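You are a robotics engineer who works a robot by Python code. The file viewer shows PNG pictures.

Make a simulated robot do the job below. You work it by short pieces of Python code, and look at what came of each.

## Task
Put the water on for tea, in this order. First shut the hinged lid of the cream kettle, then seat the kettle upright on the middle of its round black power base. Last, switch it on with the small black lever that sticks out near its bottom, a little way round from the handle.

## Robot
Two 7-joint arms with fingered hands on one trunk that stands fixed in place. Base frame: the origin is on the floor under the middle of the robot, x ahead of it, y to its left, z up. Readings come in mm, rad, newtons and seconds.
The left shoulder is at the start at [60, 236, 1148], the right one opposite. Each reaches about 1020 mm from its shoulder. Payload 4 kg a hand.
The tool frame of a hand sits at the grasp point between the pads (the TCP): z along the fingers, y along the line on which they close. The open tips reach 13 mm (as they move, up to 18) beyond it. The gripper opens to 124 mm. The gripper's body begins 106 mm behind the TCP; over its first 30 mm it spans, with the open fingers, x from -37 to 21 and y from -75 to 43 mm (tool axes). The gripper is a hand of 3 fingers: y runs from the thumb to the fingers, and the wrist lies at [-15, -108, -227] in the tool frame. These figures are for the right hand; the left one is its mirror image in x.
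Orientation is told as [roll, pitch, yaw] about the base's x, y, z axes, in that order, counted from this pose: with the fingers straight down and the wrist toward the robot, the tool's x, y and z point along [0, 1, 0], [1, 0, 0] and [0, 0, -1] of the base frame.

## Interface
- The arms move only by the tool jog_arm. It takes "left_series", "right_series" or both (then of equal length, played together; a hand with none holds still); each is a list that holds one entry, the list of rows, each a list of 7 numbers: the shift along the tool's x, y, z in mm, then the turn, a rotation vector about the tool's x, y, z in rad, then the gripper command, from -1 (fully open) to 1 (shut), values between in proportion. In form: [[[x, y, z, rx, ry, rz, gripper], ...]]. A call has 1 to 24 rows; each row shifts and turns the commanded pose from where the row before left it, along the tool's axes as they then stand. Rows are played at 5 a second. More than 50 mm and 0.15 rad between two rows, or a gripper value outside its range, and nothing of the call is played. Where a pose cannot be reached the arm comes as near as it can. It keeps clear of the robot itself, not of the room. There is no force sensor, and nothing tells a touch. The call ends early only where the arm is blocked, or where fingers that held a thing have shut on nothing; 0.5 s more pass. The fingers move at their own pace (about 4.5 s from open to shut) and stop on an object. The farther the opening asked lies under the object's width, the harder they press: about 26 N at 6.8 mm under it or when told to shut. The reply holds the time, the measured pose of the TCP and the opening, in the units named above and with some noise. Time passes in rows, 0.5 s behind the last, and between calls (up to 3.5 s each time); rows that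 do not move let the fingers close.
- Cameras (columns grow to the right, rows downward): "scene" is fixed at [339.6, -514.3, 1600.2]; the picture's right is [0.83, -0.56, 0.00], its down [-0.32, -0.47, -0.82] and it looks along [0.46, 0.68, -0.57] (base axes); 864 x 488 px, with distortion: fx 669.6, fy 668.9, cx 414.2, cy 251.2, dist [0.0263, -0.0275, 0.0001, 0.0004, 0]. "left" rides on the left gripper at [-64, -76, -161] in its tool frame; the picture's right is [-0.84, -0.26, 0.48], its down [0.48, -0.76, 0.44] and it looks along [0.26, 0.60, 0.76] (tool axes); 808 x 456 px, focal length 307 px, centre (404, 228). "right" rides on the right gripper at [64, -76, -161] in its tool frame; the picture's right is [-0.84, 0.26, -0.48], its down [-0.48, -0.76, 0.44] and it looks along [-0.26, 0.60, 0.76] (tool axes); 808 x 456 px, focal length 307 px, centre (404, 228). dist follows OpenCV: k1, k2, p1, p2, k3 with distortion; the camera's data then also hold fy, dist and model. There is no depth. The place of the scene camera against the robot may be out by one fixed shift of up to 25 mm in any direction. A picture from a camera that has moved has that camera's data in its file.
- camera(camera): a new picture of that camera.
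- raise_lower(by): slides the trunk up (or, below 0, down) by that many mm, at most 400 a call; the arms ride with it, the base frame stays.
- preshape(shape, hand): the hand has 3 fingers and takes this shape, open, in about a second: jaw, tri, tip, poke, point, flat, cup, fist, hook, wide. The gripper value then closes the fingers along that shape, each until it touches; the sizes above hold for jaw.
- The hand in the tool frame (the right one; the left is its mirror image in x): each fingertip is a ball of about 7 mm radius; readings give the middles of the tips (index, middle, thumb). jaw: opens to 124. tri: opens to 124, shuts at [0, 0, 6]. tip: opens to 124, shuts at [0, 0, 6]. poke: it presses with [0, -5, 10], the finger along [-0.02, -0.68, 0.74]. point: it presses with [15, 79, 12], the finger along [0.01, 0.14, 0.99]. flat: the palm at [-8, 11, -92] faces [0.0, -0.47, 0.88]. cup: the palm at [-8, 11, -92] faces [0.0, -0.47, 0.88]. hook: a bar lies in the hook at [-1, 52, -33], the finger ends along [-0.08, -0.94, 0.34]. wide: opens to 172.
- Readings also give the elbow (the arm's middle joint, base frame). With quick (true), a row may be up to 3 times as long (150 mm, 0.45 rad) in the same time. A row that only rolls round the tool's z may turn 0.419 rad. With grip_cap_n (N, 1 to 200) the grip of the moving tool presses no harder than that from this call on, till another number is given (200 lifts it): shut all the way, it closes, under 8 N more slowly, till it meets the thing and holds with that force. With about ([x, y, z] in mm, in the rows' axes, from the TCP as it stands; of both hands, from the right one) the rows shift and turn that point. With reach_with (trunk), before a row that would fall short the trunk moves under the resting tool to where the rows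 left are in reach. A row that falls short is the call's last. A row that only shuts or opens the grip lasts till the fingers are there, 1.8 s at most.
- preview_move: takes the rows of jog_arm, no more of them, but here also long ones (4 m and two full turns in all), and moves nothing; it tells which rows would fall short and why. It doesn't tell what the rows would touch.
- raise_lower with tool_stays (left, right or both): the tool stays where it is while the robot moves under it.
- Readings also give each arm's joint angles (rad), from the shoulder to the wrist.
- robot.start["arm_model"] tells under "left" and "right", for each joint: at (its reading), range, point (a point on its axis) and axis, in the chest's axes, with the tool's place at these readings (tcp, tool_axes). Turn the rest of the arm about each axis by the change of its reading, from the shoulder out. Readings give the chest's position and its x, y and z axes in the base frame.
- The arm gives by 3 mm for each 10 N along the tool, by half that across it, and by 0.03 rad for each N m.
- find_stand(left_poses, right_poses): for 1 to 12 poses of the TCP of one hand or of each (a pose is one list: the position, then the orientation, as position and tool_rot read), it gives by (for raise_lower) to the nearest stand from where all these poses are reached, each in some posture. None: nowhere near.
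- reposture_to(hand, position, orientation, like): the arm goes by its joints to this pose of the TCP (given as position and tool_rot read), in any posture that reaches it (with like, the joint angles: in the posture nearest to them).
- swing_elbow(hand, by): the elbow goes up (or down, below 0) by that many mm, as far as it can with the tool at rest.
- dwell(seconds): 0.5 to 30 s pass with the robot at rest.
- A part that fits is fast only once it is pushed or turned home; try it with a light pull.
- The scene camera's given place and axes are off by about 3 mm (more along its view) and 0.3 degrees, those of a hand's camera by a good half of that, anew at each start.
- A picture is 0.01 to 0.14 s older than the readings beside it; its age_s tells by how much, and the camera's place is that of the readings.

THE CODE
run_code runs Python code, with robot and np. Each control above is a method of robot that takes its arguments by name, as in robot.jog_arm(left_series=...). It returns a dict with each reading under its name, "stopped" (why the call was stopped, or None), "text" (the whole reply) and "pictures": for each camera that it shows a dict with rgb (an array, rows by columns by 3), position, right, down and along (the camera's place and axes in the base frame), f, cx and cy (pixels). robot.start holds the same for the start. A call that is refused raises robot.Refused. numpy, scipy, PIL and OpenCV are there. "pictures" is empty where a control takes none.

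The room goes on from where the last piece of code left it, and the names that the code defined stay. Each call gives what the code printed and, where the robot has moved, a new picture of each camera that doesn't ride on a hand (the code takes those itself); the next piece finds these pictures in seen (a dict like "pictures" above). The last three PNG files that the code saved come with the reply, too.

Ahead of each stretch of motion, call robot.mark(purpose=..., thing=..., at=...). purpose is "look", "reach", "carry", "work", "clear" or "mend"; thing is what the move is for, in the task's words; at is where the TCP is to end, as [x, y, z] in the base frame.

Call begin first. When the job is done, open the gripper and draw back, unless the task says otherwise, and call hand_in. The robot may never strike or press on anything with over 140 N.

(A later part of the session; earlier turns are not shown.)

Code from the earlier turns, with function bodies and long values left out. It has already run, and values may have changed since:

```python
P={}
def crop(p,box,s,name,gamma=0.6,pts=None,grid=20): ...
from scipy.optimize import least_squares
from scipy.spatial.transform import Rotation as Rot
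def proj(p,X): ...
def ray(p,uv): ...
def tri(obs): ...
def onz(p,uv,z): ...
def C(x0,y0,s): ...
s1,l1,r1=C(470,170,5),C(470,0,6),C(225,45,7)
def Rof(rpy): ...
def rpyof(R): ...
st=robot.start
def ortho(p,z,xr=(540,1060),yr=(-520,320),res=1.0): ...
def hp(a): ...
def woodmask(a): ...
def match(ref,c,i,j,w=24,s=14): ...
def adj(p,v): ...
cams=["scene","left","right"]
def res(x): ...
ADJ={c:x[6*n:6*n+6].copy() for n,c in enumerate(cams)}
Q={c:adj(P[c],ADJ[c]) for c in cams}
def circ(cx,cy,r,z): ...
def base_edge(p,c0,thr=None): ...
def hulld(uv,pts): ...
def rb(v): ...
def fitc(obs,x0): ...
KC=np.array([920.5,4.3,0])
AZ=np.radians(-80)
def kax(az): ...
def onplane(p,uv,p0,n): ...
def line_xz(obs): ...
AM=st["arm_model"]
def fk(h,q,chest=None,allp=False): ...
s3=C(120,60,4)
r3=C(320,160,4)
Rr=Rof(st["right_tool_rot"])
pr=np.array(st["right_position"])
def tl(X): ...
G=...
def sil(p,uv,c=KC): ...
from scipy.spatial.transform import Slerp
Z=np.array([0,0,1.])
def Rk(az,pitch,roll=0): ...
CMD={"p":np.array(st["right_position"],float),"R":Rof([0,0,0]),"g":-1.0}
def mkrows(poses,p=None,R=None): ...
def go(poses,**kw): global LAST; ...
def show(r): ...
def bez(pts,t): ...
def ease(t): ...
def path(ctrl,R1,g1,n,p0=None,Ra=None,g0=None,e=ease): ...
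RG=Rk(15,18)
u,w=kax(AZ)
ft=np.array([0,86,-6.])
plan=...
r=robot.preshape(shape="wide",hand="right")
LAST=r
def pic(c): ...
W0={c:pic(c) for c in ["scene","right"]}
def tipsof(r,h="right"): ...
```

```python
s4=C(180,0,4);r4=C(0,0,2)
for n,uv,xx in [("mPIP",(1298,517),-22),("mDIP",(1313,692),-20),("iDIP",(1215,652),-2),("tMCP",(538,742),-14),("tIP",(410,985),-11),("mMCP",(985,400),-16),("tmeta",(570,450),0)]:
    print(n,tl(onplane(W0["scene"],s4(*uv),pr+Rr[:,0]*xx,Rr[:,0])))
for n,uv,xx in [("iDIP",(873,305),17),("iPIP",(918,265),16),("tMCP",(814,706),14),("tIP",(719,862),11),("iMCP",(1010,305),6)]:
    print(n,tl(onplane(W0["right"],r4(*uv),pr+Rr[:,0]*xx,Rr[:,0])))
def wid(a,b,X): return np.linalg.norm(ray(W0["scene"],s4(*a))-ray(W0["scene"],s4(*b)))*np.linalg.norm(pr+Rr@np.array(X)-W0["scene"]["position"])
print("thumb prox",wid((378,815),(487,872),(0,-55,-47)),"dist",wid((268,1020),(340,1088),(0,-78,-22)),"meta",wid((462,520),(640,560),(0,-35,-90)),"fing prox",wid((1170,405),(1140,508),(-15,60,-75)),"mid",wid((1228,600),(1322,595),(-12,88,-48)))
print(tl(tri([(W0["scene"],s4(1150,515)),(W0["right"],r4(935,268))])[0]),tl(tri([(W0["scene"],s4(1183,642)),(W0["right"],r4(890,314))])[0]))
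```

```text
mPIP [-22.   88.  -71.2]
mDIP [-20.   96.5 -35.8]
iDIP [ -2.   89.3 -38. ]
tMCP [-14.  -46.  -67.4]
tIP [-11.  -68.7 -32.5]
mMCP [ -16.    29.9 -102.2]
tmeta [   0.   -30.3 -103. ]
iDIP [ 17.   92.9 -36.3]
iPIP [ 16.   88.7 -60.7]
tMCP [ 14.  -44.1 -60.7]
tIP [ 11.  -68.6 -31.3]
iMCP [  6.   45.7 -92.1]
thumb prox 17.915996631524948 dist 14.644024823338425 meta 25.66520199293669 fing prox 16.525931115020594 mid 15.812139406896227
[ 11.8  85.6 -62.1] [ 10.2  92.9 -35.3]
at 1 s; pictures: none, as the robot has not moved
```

```python
def seg(a,b,r0,r1,n=9):
    t=np.linspace(0,1,n)[:,None];return np.c_[np.array(a)*(1-t)+np.array(b)*t,r0*(1-t)+r1*t]
def thumb(t):
    m=np.array([0,-45+.7*t,-64.5]);a=np.radians(36-15*t);b=np.radians(52-33.5*min(t,1)-8*max(t-1,0))
    ip=m+40*np.array([0,-np.sin(a),np.cos(a)]);tp=ip+30.5*np.array([0,-np.sin(b),np.cos(b)])
    return np.r_[seg(m,ip,9,9),seg(ip,tp,8,7)]
def finger(k,t):
    Wd=np.array([[(6,40,-94),(9,85,-63),(9,92,-36),(8,93,-12.5)],[(-16,38,-97),(-13,86,-66),(-11,94,-35),(-8.6,92,-11)]][k],float)
    J=np.array([[(6,40,-94),(9,69,-47),(9,72,-18),(8,69,5)],[(-16,38,-97),(-13,74,-50),(-11,76,-19),(-8,69,5)]][k],float)
    A=Wd+(J-Wd)*t;return np.r_[seg(A[0],A[1],9,8.5),seg(A[1],A[2],8,8),seg(A[2],A[3],7.5,7)]
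PALM=np.r_[seg((0,-28,-110),(0,-45,-64.5),14,10.5),seg((-18,-35,-130),(-18,36,-98),11,10),seg((8,-35,-130),(8,38,-94),11,10),[[-8,11,-92,0],[-20,11,-92,0],[4,11,-92,0]]]
def rbody(z): return 66-(z-1025)*.115
def dbody(X,c=KC):
    d=X[:,:3]-c;rr=np.hypot(d[:,0],d[:,1]);a=(rr-rbody(np.minimum(d[:,2],1083)))*.9935;b=d[:,2]-1083
    return np.where((a>0)&(b>0),np.hypot(a,b),np.maximum(a,b))-X[:,3]
hpts=[(62,1060),(82,1063),(100,1064),(115,1055),(121,1040),(123,1014),(125,985),(126,954),(120,936),(100,927),(78,921)]
HAN=np.vstack([seg(KC+u*a[0]+Z*a[1],KC+u*b[0]+Z*b[1],11,11,6) for a,b in zip(hpts[:-1],hpts[1:])])
def dsph(X,Y): return (np.linalg.norm(X[:,None,:3]-Y[None,:,:3],axis=2)-X[:,None,3]-Y[None,:,3]).min()
def tw(X,p,R): return np.c_[p+X[:,:3]@R.T,X[:,3]]
def Rs(az,tilt,roll=0):
    a,t=np.radians(az),np.radians(tilt);z=np.array([np.cos(a)*np.cos(t),np.sin(a)*np.cos(t),-np.sin(t)]);y=np.array([np.sin(a),-np.cos(a),0]);R=np.c_[np.cross(y,z),y,z]
    return R@Rot.from_rotvec([0,0,np.radians(roll)]).as_matrix()
from scipy.optimize import minimize
def contacts(p,R):
    out=[]
    for f,tm in [(lambda t:finger(0,t),1.2),(lambda t:finger(1,t),1.2),(thumb,2)]:
        for t in np.arange(0,tm,.02):
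            X=tw(f(t),p,R);d=dbody(X)
            if d.min()<0: break
        i=d.argmin();e=(X[i,:3]-KC)*[1,1,0];e/=np.linalg.norm(e);n=-(e+.115*Z)/1.0066
        out.append((X[i,:3]+n*X[i,3],n,t,i))
    return out
def needmu(cs,W,com):
    def eq(x):
        f=x[:9].reshape(3,3);return np.r_[f.sum(0)-W*Z,sum(np.cross(c[0]-com,ff) for c,ff in zip(cs,f))/50,f[2]@cs[2][1]-24,f[0]@cs[0][1]-f[1]@cs[1][1]]
    def ie(x):
        f=x[:9].reshape(3,3);return np.array([x[9]*(ff@c[1])-np.linalg.norm(ff-(ff@c[1])*c[1]) for c,ff in zip(cs,f)])
    s=minimize(lambda x:x[9],np.r_[cs[0][1]*12+3*Z,cs[1][1]*12+3*Z,cs[2][1]*24+6*Z,.6],constraints=[dict(type="eq",fun=eq),dict(type="ineq",fun=ie)],method="SLSQP");return s.x[9]
com=KC+u*7+Z*965
for az,tilt,roll,zc in [(30,10,0,1030),(30,20,0,1026),(30,30,0,1022),(20,25,0,1028),(20,35,0,1026),(20,25,4,1032)]:
    for cy,cz in [(10,-8),(14,-13),(17,-17),(19,-20)]:
        R=Rs(az,tilt,roll);p=KC+Z*zc-R@[0,cy,cz];cs=contacts(p,R)
        A=(cs[0][0]+cs[1][0])/2;Bb=cs[2][0];d=(A-Bb)[:2];d/=np.linalg.norm(d);e=(com-A)[:2];off=d[0]*e[1]-d[1]*e[0]
        op=tw(np.r_[finger(0,0),finger(1,0)],p,R)
        print(az,tilt,roll,(cy,cz),"palm %.1f fing %.1f handle %.1f"%(dbody(tw(PALM,p,R)).min(),dbody(op).min(),dsph(op,HAN)),[(round(float(c[2]),2),int(c[3]),round(c[0][2])) for c in cs],"off %.1f mu %.2f %.2f"%(off,needmu(cs,10,com),needmu(cs,15,com)))
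```

```text
30 10 0 (10, -8) palm 3.3 fing 8.7 handle -0.4 [(0.5, 25, 1037), (0.38, 26, 1020), (0.64, 5, 1035)] off 10.3 mu 0.80 1.08
30 10 0 (14, -13) palm 2.8 fing 4.5 handle -0.6 [(0.32, 24, 1037), (0.2, 26, 1020), (0.84, 5, 1034)] off 7.7 mu 0.61 0.82
30 10 0 (17, -17) palm 2.6 fing 1.6 handle -0.9 [(0.18, 23, 1038), (0.08, 26, 1020), (1.04, 5, 1033)] off 5.7 mu 0.51 0.68
30 10 0 (19, -20) palm 0.9 fing -1.1 handle -1.1 [(0.0, 3, 1047), (0.0, 25, 1019), (1.16, 5, 1033)] off 19.5 mu 0.74 0.98
30 20 0 (10, -8) palm 2.2 fing 8.4 handle -2.9 [(0.48, 25, 1032), (0.36, 26, 1016), (0.58, 5, 1037)] off 10.0 mu 0.82 1.11
30 20 0 (14, -13) palm 1.9 fing 4.0 handle -2.8 [(0.3, 24, 1033), (0.18, 26, 1016), (0.8, 5, 1035)] off 7.5 mu 0.62 0.83
30 20 0 (17, -17) palm 0.7 fing -0.2 handle -3.0 [(0.0, 3, 1054), (0.06, 26, 1015), (0.98, 4, 1035)] off 21.7 mu 0.84 1.07
30 20 0 (19, -20) palm -2.7 fing -3.8 handle -2.9 [(0.0, 3, 1053), (0.0, 26, 1014), (1.12, 4, 1034)] off 19.3 mu 0.82 1.04
30 30 0 (10, -8) palm -0.0 fing 6.3 handle -6.6 [(0.44, 26, 1027), (0.34, 26, 1013), (0.38, 3, 1043)] off 12.4 mu 1.11 1.48
30 30 0 (14, -13) palm -0.6 fing 0.3 handle -6.3 [(0.06, 3, 1062), (0.16, 26, 1012), (0.62, 3, 1040)] off 24.1 mu 0.97 1.20
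30 30 0 (17, -17) palm -5.0 fing -4.4 handle -6.1 [(0.0, 2, 1061), (0.02, 26, 1011), (0.84, 3, 1038)] off 22.2 mu 0.98 1.19
30 30 0 (19, -20) palm -8.3 fing -7.8 handle -6.2 [(0.0, 2, 1060), (0.0, 26, 1009), (1.0, 3, 1036)] off 19.8 mu 0.96 1.17
20 25 0 (10, -8) palm 1.7 fing 8.7 handle -2.2 [(0.48, 26, 1033), (0.38, 26, 1018), (0.58, 5, 1041)] off 10.0 mu 0.87 1.17
20 25 0 (14, -13) palm 1.5 fing 3.2 handle -2.5 [(0.3, 24, 1035), (0.2, 26, 1017), (0.8, 4, 1041)] off 10.0 mu 0.76 1.03
20 25 0 (17, -17) palm -1.5 fing -1.7 handle -2.8 [(0.0, 3, 1061), (0.06, 26, 1016), (1.0, 4, 1039)] off 22.0 mu 0.88 1.10
20 25 0 (19, -20) palm -4.8 fing -5.2 handle -2.9 [(0.0, 3, 1060), (0.0, 26, 1016), (1.14, 4, 1038)] off 19.6 mu 0.85 1.08
20 35 0 (10, -8) palm -0.8 fing 4.0 handle -5.8 [(0.46, 26, 1030), (0.36, 26, 1017), (0.3, 2, 1052)] off 14.1 mu 1.28 1.70
20 35 0 (14, -13) palm -3.6 fing -2.0 handle -5.8 [(0.0, 2, 1073), (0.18, 26, 1015), (0.6, 2, 1049)] off 25.9 mu 1.10 1.34
20 35 0 (17, -17) palm -7.9 fing -6.6 handle -5.9 [(0.0, 2, 1070), (0.04, 26, 1014), (0.88, 3, 1044)] off 21.9 mu 1.01 1.23
20 35 0 (19, -20) palm -11.1 fing -9.9 handle -6.1 [(0.0, 2, 1069), (0.0, 26, 1013), (1.04, 3, 1042)] off 19.7 mu 1.00 1.21
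20 25 4 (10, -8) palm 1.3 fing 8.0 handle -0.1 [(0.48, 26, 1032), (0.34, 26, 1018), (0.56, 4, 1051)] off 12.2 mu 1.08 1.44
20 25 4 (14, -13) palm 1.2 fing 3.5 handle -0.7 [(0.32, 25, 1033), (0.16, 26, 1017), (0.8, 4, 1049)] off 9.7 mu 0.84 1.13
20 25 4 (17, -17) palm -0.4 fing -0.3 handle -1.2 [(0.0, 3, 1063), (0.02, 26, 1016), (1.02, 4, 1047)] off 22.3 mu 0.92 1.17
20 25 4 (19, -20) palm -3.8 fing -3.8 handle -1.5 [(0.0, 3, 1061), (0.0, 26, 1015), (1.18, 4, 1046)] off 19.8 mu 0.90 1.15
at 1 s; pictures: none, as the robot has not moved
```

```python
print("top")
for pitch in [0,5,10,15]:
  for dep in [15,22]:
    for yf in [82,90]:
        R=Rk(15,pitch);ftip=np.array([0,yf,-11.7+(92.5-yf)*.71]);d=np.array([np.cos(np.radians(15)),np.sin(np.radians(15)),0])
        p=KC+d*(rbody(1079-dep)+7)+Z*(1079-dep)-R@ftip;cs=contacts(p,R)
        c=cs[2];X=tw(thumb(c[2]),p,R);i=c[3];j=min(i,7) if i<9 else min(i,16);a=X[j+1,:3]-X[j,:3];a/=np.linalg.norm(a);n=d-(d@a)*a;n/=np.linalg.norm(n)
        if c[0][2]>1070: cs[2]=(KC-d*60+Z*1082,n,c[2],c[3])
        print(pitch,dep,yf,"palm %.1f"%dbody(tw(PALM,p,R)).min(),[(round(float(c[2]),2),int(c[3]),round(c[0][2])) for c in cs],"splay %.0f mu %.2f %.2f"%(np.degrees(np.arcsin(-n[2])),needmu(cs,10,com),needmu(cs,15,com)))
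print("side")
for az,tilt,roll,zc in [(30,5,0,1028),(35,7,0,1027),(40,7,0,1027),(40,7,2,1029),(40,7,-3,1024),(45,5,0,1027)]:
    for cy,cz in [(14,-13),(15,-16),(17,-17)]:
        R=Rs(az,tilt,roll);p=KC+Z*zc-R@[0,cy,cz];cs=contacts(p,R)
        A=(cs[0][0]+cs[1][0])/2;Bb=cs[2][0];d=(A-Bb)[:2];d/=np.linalg.norm(d);e=(com-A)[:2];off=d[0]*e[1]-d[1]*e[0]
        op=tw(np.r_[finger(0,0),finger(1,0)],p,R)
        print(az,tilt,roll,(cy,cz),"palm %.1f fing %.1f handle %.1f"%(dbody(tw(PALM,p,R)).min(),dbody(op).min(),dsph(op,HAN)),[(round(float(c[2]),2),int(c[3]),round(c[0][2])) for c in cs],"off %.1f mu %.2f %.2f"%(off,needmu(cs,10,com),needmu(cs,15,com)))
RL=Rs(45,50);RS=Rs(38,7);RB=Rs(55,7);ft=np.array([0,92.5,-11.6]);cc=np.array([0,15,-16.])
pl=[(KC+u*100-w*30+Z*1165-RL@ft,RL),(KC-u*15-w*30+Z*1095-RL@ft,RL),(KC+Z*1027-RS@(cc+[0,-8,80]),RS),(KC+Z*1027-RS@cc,RS),(KC+Z*1070-RS@cc,RS),(np.array([673,138,1070])-RB@cc,RB),(np.array([673,138,1042])-RB@cc,RB),(np.array([673,138,1042])-RB@(cc+[0,0,110]),RB),(np.array([612,44,915.]),Rk(40,25))]
print(robot.preview_move(right_series=[mkrows([(q,R,-1) for q,R in pl])])["text"])
rng=np.array(AM["right"]["range"])
def ik(p,R,q0):
    def f(q):
        a,S=fk("right",q);return np.r_[a-p,300*Rot.from_matrix(S@R.T).as_rotvec(),3*(q-q0)]
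    return least_squares(f,q0,bounds=(rng[:,0],rng[:,1])).x
q=np.array(st["right_joint angles"])
for p_,R in pl:
    q=ik(p_,R,q);o=fk("right",q,allp=True);print(q.round(2).tolist(),"elbow",o[2][3],"wrist",o[2][5])
```

```text
top
0 15 82 palm 30.8 [(0.48, 26, 1063), (0.46, 26, 1063), (1.4, 8, 1082)] splay 15 mu 0.89 1.17
0 15 90 palm 25.8 [(0.16, 26, 1063), (0.12, 26, 1062), (1.98, 7, 1082)] splay 6 mu 0.91 1.21
0 22 82 palm 23.8 [(0.48, 26, 1056), (0.46, 26, 1056), (1.14, 7, 1082)] splay 19 mu 0.95 1.23
0 22 90 palm 18.8 [(0.16, 26, 1056), (0.12, 26, 1055), (1.88, 6, 1082)] splay 8 mu 0.97 1.28
5 15 82 palm 19.7 [(0.48, 26, 1063), (0.46, 26, 1063), (1.3, 6, 1082)] splay 11 mu 0.90 1.20
5 15 90 palm 15.7 [(0.14, 19, 1084), (0.12, 26, 1062), (1.98, 8, 1066)] splay 1 mu 0.49 0.68
5 22 82 palm 12.7 [(0.48, 26, 1056), (0.46, 26, 1056), (0.96, 4, 1082)] splay 17 mu 0.96 1.25
5 22 90 palm 9.2 [(0.08, 16, 1084), (0.12, 26, 1055), (1.84, 8, 1059)] splay 3 mu 0.42 0.56
10 15 82 palm 9.3 [(0.44, 19, 1084), (0.46, 26, 1063), (1.28, 4, 1082)] splay 7 mu 0.59 0.79
10 15 90 palm 7.9 [(0.06, 19, 1085), (0.12, 26, 1062), (1.8, 17, 1023)] splay 2 mu 0.75 0.86
10 22 82 palm 2.7 [(0.38, 16, 1084), (0.46, 26, 1056), (0.76, 2, 1082)] splay 15 mu 0.55 0.70
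10 22 90 palm 3.8 [(0.0, 16, 1085), (0.08, 16, 1084), (1.7, 8, 1046)] splay 0 mu 0.66 0.76
15 15 82 palm 1.6 [(0.36, 20, 1083), (0.46, 26, 1062), (1.1, 17, 1018)] splay 3 mu 0.78 0.89
15 15 90 palm 5.8 [(0.0, 20, 1083), (0.06, 19, 1084), (1.46, 17, 1011)] splay -0 mu 0.96 1.06
15 22 82 palm -1.0 [(0.26, 16, 1087), (0.4, 16, 1084), (0.74, 0, 1082)] splay 10 mu 0.60 0.84
15 22 90 palm 3.7 [(0.0, 16, 1085), (0.0, 16, 1085), (1.34, 17, 1004)] splay 1 mu 1.04 1.14
side
30 5 0 (14, -13) palm 2.5 fing 4.3 handle 4.1 [(0.3, 24, 1035), (0.2, 26, 1018), (0.8, 5, 1029)] off 8.0 mu 0.60 0.82
30 5 0 (15, -16) palm 1.3 fing 3.4 handle 4.0 [(0.26, 23, 1036), (0.16, 26, 1018), (0.74, 4, 1030)] off 8.3 mu 0.61 0.83
30 5 0 (17, -17) palm 2.2 fing 1.4 handle 3.7 [(0.18, 23, 1036), (0.08, 26, 1018), (0.98, 4, 1029)] off 7.8 mu 0.59 0.80
35 7 0 (14, -13) palm 2.4 fing 4.2 handle 3.5 [(0.3, 24, 1034), (0.2, 26, 1017), (0.78, 5, 1029)] off 7.4 mu 0.59 0.79
35 7 0 (15, -16) palm 1.3 fing 3.2 handle 3.2 [(0.26, 23, 1035), (0.16, 26, 1017), (0.74, 4, 1030)] off 7.7 mu 0.59 0.80
35 7 0 (17, -17) palm 2.2 fing 1.3 handle 3.0 [(0.16, 23, 1035), (0.06, 26, 1017), (0.98, 5, 1029)] off 5.5 mu 0.50 0.67
40 7 0 (14, -13) palm 2.4 fing 4.2 handle 2.7 [(0.3, 24, 1034), (0.2, 26, 1017), (0.78, 5, 1029)] off 7.0 mu 0.57 0.77
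40 7 0 (15, -16) palm 1.3 fing 3.2 handle 2.3 [(0.26, 23, 1035), (0.16, 26, 1017), (0.74, 4, 1030)] off 7.3 mu 0.58 0.78
40 7 0 (17, -17) palm 2.2 fing 1.3 handle 2.1 [(0.16, 23, 1035), (0.06, 26, 1017), (0.98, 5, 1029)] off 5.0 mu 0.49 0.64
40 7 2 (14, -13) palm 2.7 fing 3.7 handle 3.1 [(0.32, 24, 1034), (0.18, 26, 1017), (0.84, 5, 1034)] off 7.0 mu 0.60 0.80
40 7 2 (15, -16) palm 1.5 fing 2.8 handle 2.8 [(0.26, 23, 1034), (0.14, 26, 1016), (0.78, 4, 1034)] off 7.4 mu 0.61 0.81
40 7 2 (17, -17) palm 2.5 fing 0.8 handle 2.5 [(0.18, 23, 1034), (0.04, 26, 1016), (1.02, 5, 1033)] off 5.0 mu 0.52 0.68
40 7 -3 (14, -13) palm 1.9 fing 4.6 handle 2.0 [(0.28, 24, 1035), (0.22, 26, 1018), (0.7, 4, 1024)] off 8.9 mu 0.64 0.87
40 7 -3 (15, -16) palm 0.7 fing 3.7 handle 1.6 [(0.24, 23, 1035), (0.18, 26, 1018), (0.62, 4, 1023)] off 7.3 mu 0.54 0.73
40 7 -3 (17, -17) palm 1.7 fing 1.8 handle 1.5 [(0.16, 22, 1036), (0.1, 26, 1018), (0.86, 4, 1023)] off 7.4 mu 0.53 0.72
45 5 0 (14, -13) palm 2.3 fing 4.2 handle 3.4 [(0.3, 24, 1034), (0.2, 26, 1017), (0.78, 5, 1028)] off 6.6 mu 0.55 0.74
45 5 0 (15, -16) palm 1.2 fing 3.2 handle 3.4 [(0.26, 23, 1035), (0.16, 26, 1017), (0.72, 4, 1029)] off 6.9 mu 0.56 0.75
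45 5 0 (17, -17) palm 2.1 fing 1.3 handle 3.3 [(0.16, 23, 1035), (0.08, 26, 1017), (0.96, 4, 1028)] off 6.5 mu 0.54 0.72
every row is in reach
right fingertips at the last pose, as now bent (base frame): [[667.0, 100.0, 966.0], [677.0, 87.0, 964.0], [543.0, -14.0, 889.0]]
[-0.77, 0.88, -0.72, 1.35, -0.4, 0.3, 1.67] elbow [ 310.6 -121.3 1435.9] wrist [ 661.   -63.9 1320.2]
[-0.93, 1.11, -0.82, 1.32, -0.34, 0.29, 1.88] elbow [ 302.2  -28.4 1386.7] wrist [ 641.    49.5 1250.1]
[-0.83, 1.38, -0.98, 1.61, 0.35, -0.77, 1.94] elbow [ 349.3   -1.8 1290.2] wrist [ 621.2  -84.1 1047.6]
[-0.78, 1.51, -1.0, 1.29, 0.52, -0.57, 1.82] elbow [ 365.7    2.9 1239. ] wrist [ 678.8  -29.  1037.8]
[-0.81, 1.44, -1.01, 1.32, 0.48, -0.53, 1.82] elbow [ 357.5   -0.1 1269. ] wrist [ 678.8  -28.9 1080.8]
[-1.25, 1.25, -0.86, 2.0, 0.33, -0.94, 1.91] elbow [ 210.5   62.5 1364.8] wrist [ 451.6   35.6 1080.8]
[-1.22, 1.31, -0.83, 1.98, 0.36, -0.98, 1.92] elbow [ 220.3   71.7 1343.9] wrist [ 451.6   35.6 1052.8]
[-1.23, 1.21, -0.88, 2.3, 0.24, -1.21, 2.0] elbow [ 213.2   50.3 1378.9] wrist [ 389.   -53.9 1066.2]
[-1.3, 1.75, -1.37, 2.12, -0.43, -1.36, 1.3] elbow [ 201.8  133.1 1198. ] wrist [ 473.5  -91.7 1075. ]
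at 1 s; pictures: scene
```

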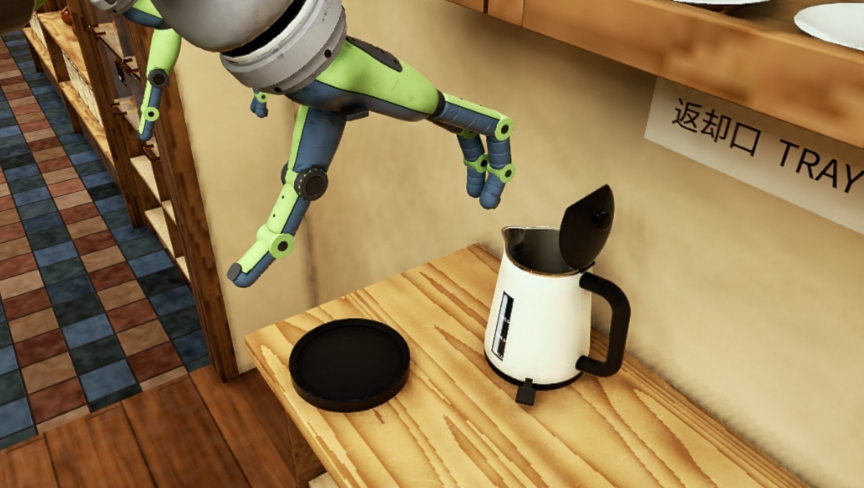

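```python
HG=KC+u*61+Z*1080
def lidframe(phi):
    a=np.radians(phi);return -u*np.cos(a)+Z*np.sin(a),u*np.sin(a)+Z*np.cos(a)
def lidpts(phi):
    es,en=lidframe(phi);S,Wd=np.meshgrid(np.arange(0,106,2.),np.arange(-60,61,2.));rho=np.hypot(S-61,Wd);m=rho<=61
    X=HG+S[m,None]*es+Wd[m,None]*w+(9-6*(rho[m,None]/61)**2)*en
    return np.c_[X,np.zeros(len(X))]
def knob(phi):
    es,en=lidframe(phi);return np.r_[HG+78*es+20*en,12][None]
FO=np.r_[finger(0,0),finger(1,0)];HAND=np.r_[FO,thumb(0),PALM]
def lidpose(phi,s=79,ww=-31,gap=0):
    es,en=lidframe(phi);L=lidpts(phi);n=30
    for _ in range(8):
        p=HG+s*es+ww*w+n*en-RL@ft;n-=dsph(tw(HAND,p,RL),L)-1
    return HG+s*es+ww*w+(n-1+gap)*en-RL@ft
for phi in [82,60,40,20,0]:
    p=lidpose(phi);X=tw(HAND,p,RL);L=lidpts(phi);d=(np.linalg.norm(X[:,None,:3]-L[None,:,:3],axis=2)-X[:,None,3]).min(1)
    print(phi,p,d.argmin(),"knob",round(dsph(X,knob(phi)),1),"body",round(dbody(X).min(),1),X[53])
pre=lidpose(82,gap=22)
ps=path([CMD["p"]+[110,10,-110],pre+u*45-w*70+Z*10,pre],RL,-1,15)
print(min(dsph(tw(HAND,p,R),np.r_[lidpts(82),knob(82)]) for p,R,g in ps),min(np.linalg.norm((p+R@[-15,-108,-227])[[0,2]]-[720,1442]) for p,R,g in ps))
rows=np.array(mkrows(ps));print(np.linalg.norm(rows[:,:3],axis=1).max(),np.linalg.norm(rows[:,3:6],axis=1).max())
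robot.mark(purpose="reach",thing="hinged lid of the cream kettle",at=[float(v) for v in pre])
r=go(ps)
W1={c:pic(c) for c in cams};RW1=r
def kmodel(phi=None):
    X=[circ(*KC[:2],57.5,1077.5)[::15],circ(*KC[:2],78.8,899)[::15],HAN[:,:3]]
    if phi is not None:
        es,en=lidframe(phi);a=np.radians(np.arange(-136,137,8));X+=[HG+np.outer(61-61*np.cos(a),es)+np.outer(61*np.sin(a),w),knob(phi)[:,:3]]
    return np.vstack(X)
crop(W1["right"],(0,0,808,456),2,"a.png",0.6,proj(W1["right"],kmodel(82)),grid=0)
crop(W1["left"],(440,0,808,260),4,"b.png",0.6,proj(W1["left"],np.r_[kmodel(82),tipsof(r)]),grid=0)
crop(W1["scene"],(400,100,700,420),4,"c.png",0.6,proj(W1["scene"],np.r_[kmodel(82),tipsof(r)]),grid=0)
```

```text
82 [ 841.3    4.8 1151.6] 26 knob 8.8 body 66.8 [ 896.7  -69.9 1154.5    7. ]
60 [ 835.7   36.5 1146.5] 53 knob 8.8 body 59.4 [ 891.1  -38.2 1149.4    7. ]
40 [ 831.7   58.8 1134.3] 53 knob 8.1 body 47.2 [ 887.1  -15.9 1137.2    7. ]
20 [ 828.6   76.5 1115.2] 53 knob 7.9 body 28.1 [ 884.     1.8 1118.1    7. ]
0 [ 826.7   87.3 1090.6] 53 knob 8.0 body 3.5 [ 882.1   12.6 1093.5    7. ]
12.480972223481988 133.11816616473007
47.7470275508111 0.1085649486121896
stopped None t 5.0
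cmd [ 845.   -16.6 1154.6] [0.698, 0.0, -0.785]
right_position [845.6, -17.4, 1154.5]
right_tool_rot [0.696, 0.0, -0.785]
right_width 170.8
right_fingertips [[7.9, 93.2, -12.5], [-9.2, 92.2, -12.1], [-0.4, -92.1, -15.2]]
right_joint angles [-0.593, 0.789, -0.367, 1.365, -1.005, 0.429, 2.1]
right_elbow [324.1, -173.2, 1442.1]
chest position [2.3, -0.0, 1146.5]
left_position [553.5, 234.0, 1278.5]
at 5 s; pictures: scene, a.png, b.png, c.png
```

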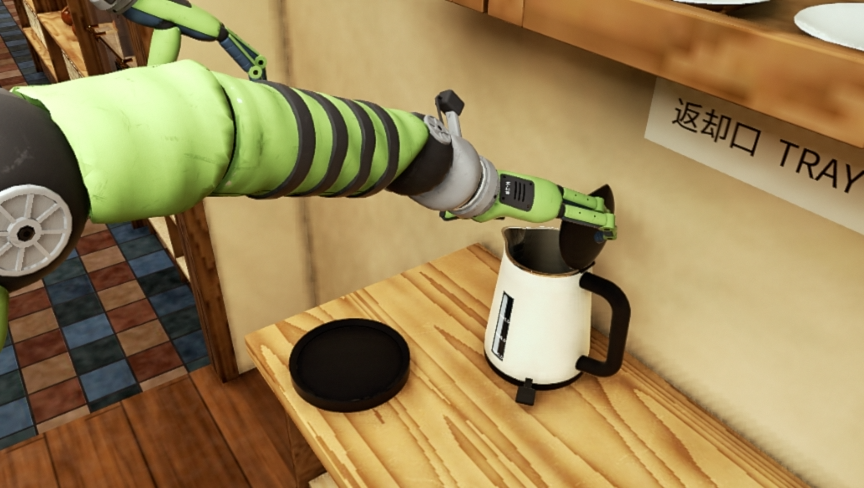

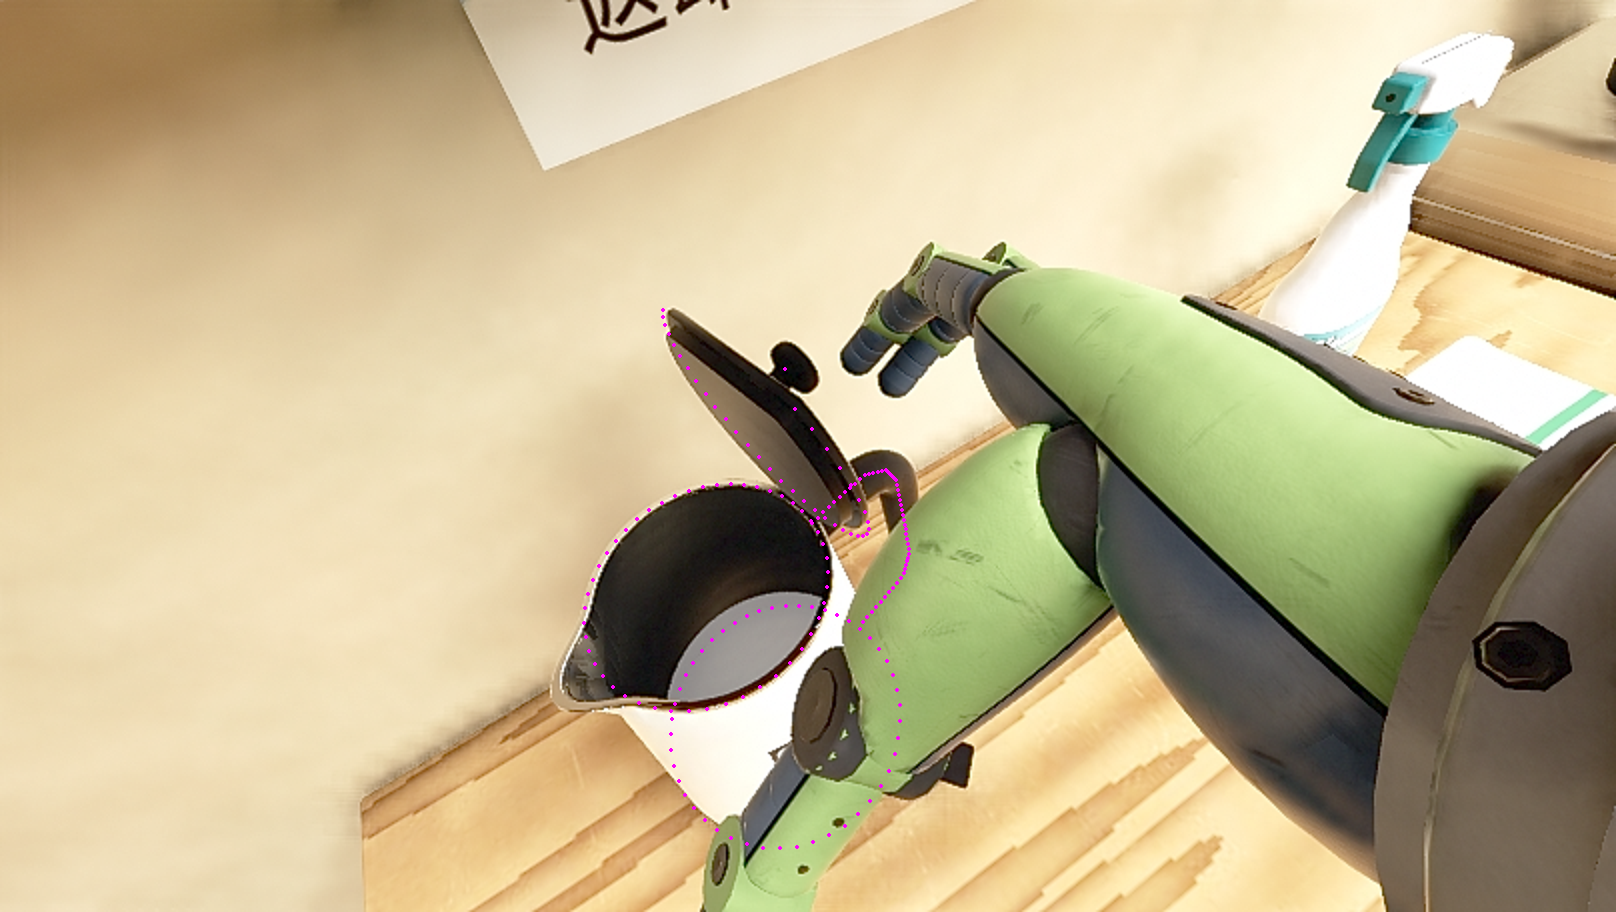

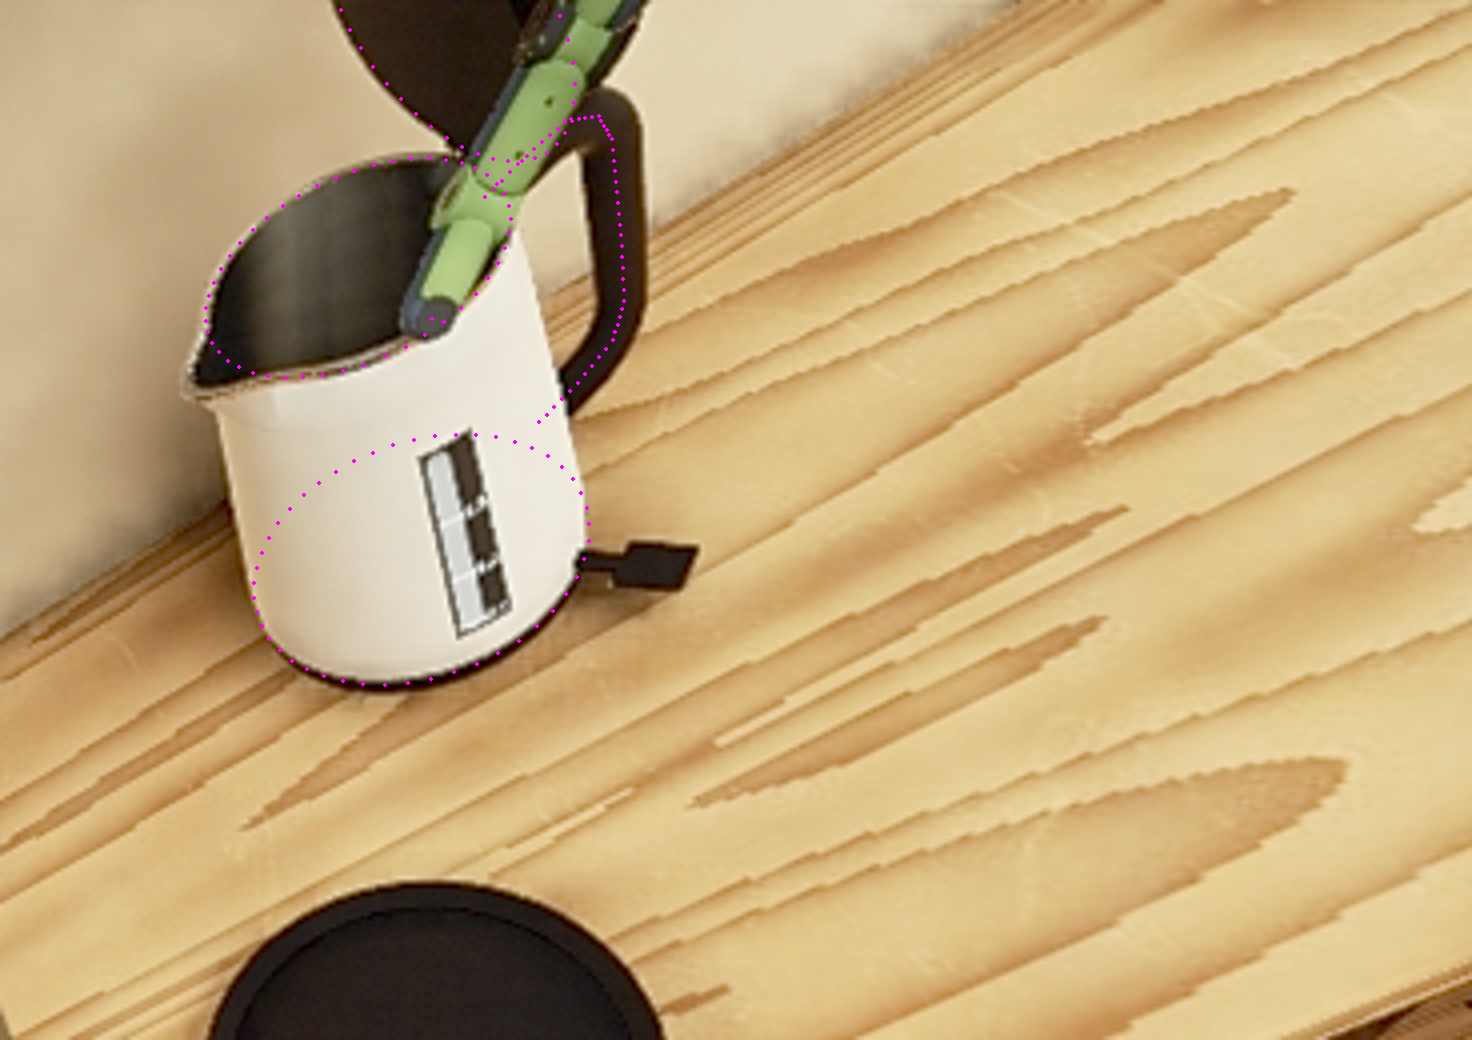

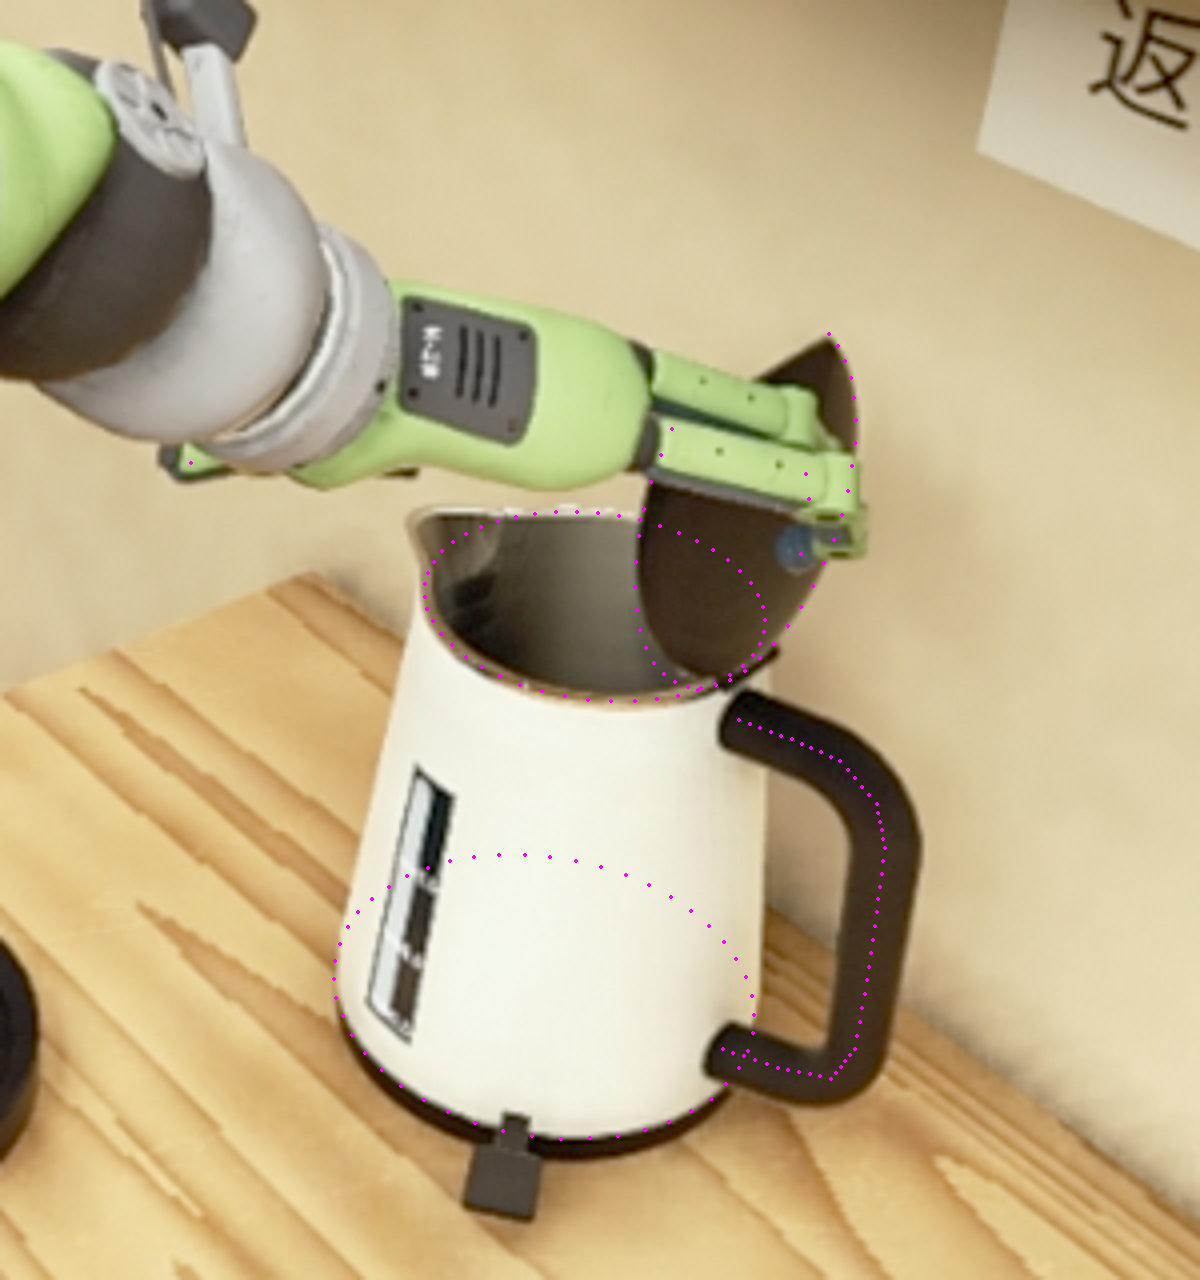

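```python
ps=[(lidpose(82,gap=14),RL,-1),(lidpose(82,gap=2),RL,-1)]+[(lidpose(a),RL,-1) for a in [74,64,54,44,34,25,17,10,5,1]]+[(lidpose(0,gap=-2),RL,-1),(lidpose(0,gap=-3.5),RL,-1)]
robot.mark(purpose="work",thing="hinged lid of the cream kettle",at=[float(v) for v in ps[-1][0]])
r=go(ps);print(tipsof(r))
W2={c:pic(c) for c in cams};RW2=r
crop(W2["right"],(280,80,600,340),4,"a.png",0.5,proj(W2["right"],kmodel(0)),grid=0)
crop(W2["left"],(440,0,680,200),6,"b.png",0.5,proj(W2["left"],np.r_[kmodel(0),tipsof(r)]),grid=0)
crop(W2["scene"],(440,160,660,420),5,"c.png",0.5,proj(W2["scene"],np.r_[kmodel(0),tipsof(r)]),grid=0)
```

```text
stopped None t 8.1
cmd [ 826.7   87.3 1087.1] [0.698, 0.0, -0.785]
right_position [825.8, 88.7, 1087.9]
right_tool_rot [0.696, -0.002, -0.785]
right_width 170.7
right_fingertips [[7.9, 93.2, -12.5], [-8.2, 92.9, -11.8], [-0.4, -92.1, -15.2]]
right_joint angles [-0.752, 0.976, -0.45, 1.335, -1.07, 0.433, 2.367]
right_elbow [327.9, -89.2, 1407.2]
chest position [2.1, 0.4, 1146.5]
left_position [553.3, 234.5, 1278.5]
[[ 890.3   21.5 1102.7]
 [ 881.7   13.2 1091.9]
 [ 753.5  146.7 1099.1]]
at 8 s; pictures: scene, a.png, b.png, c.png
```

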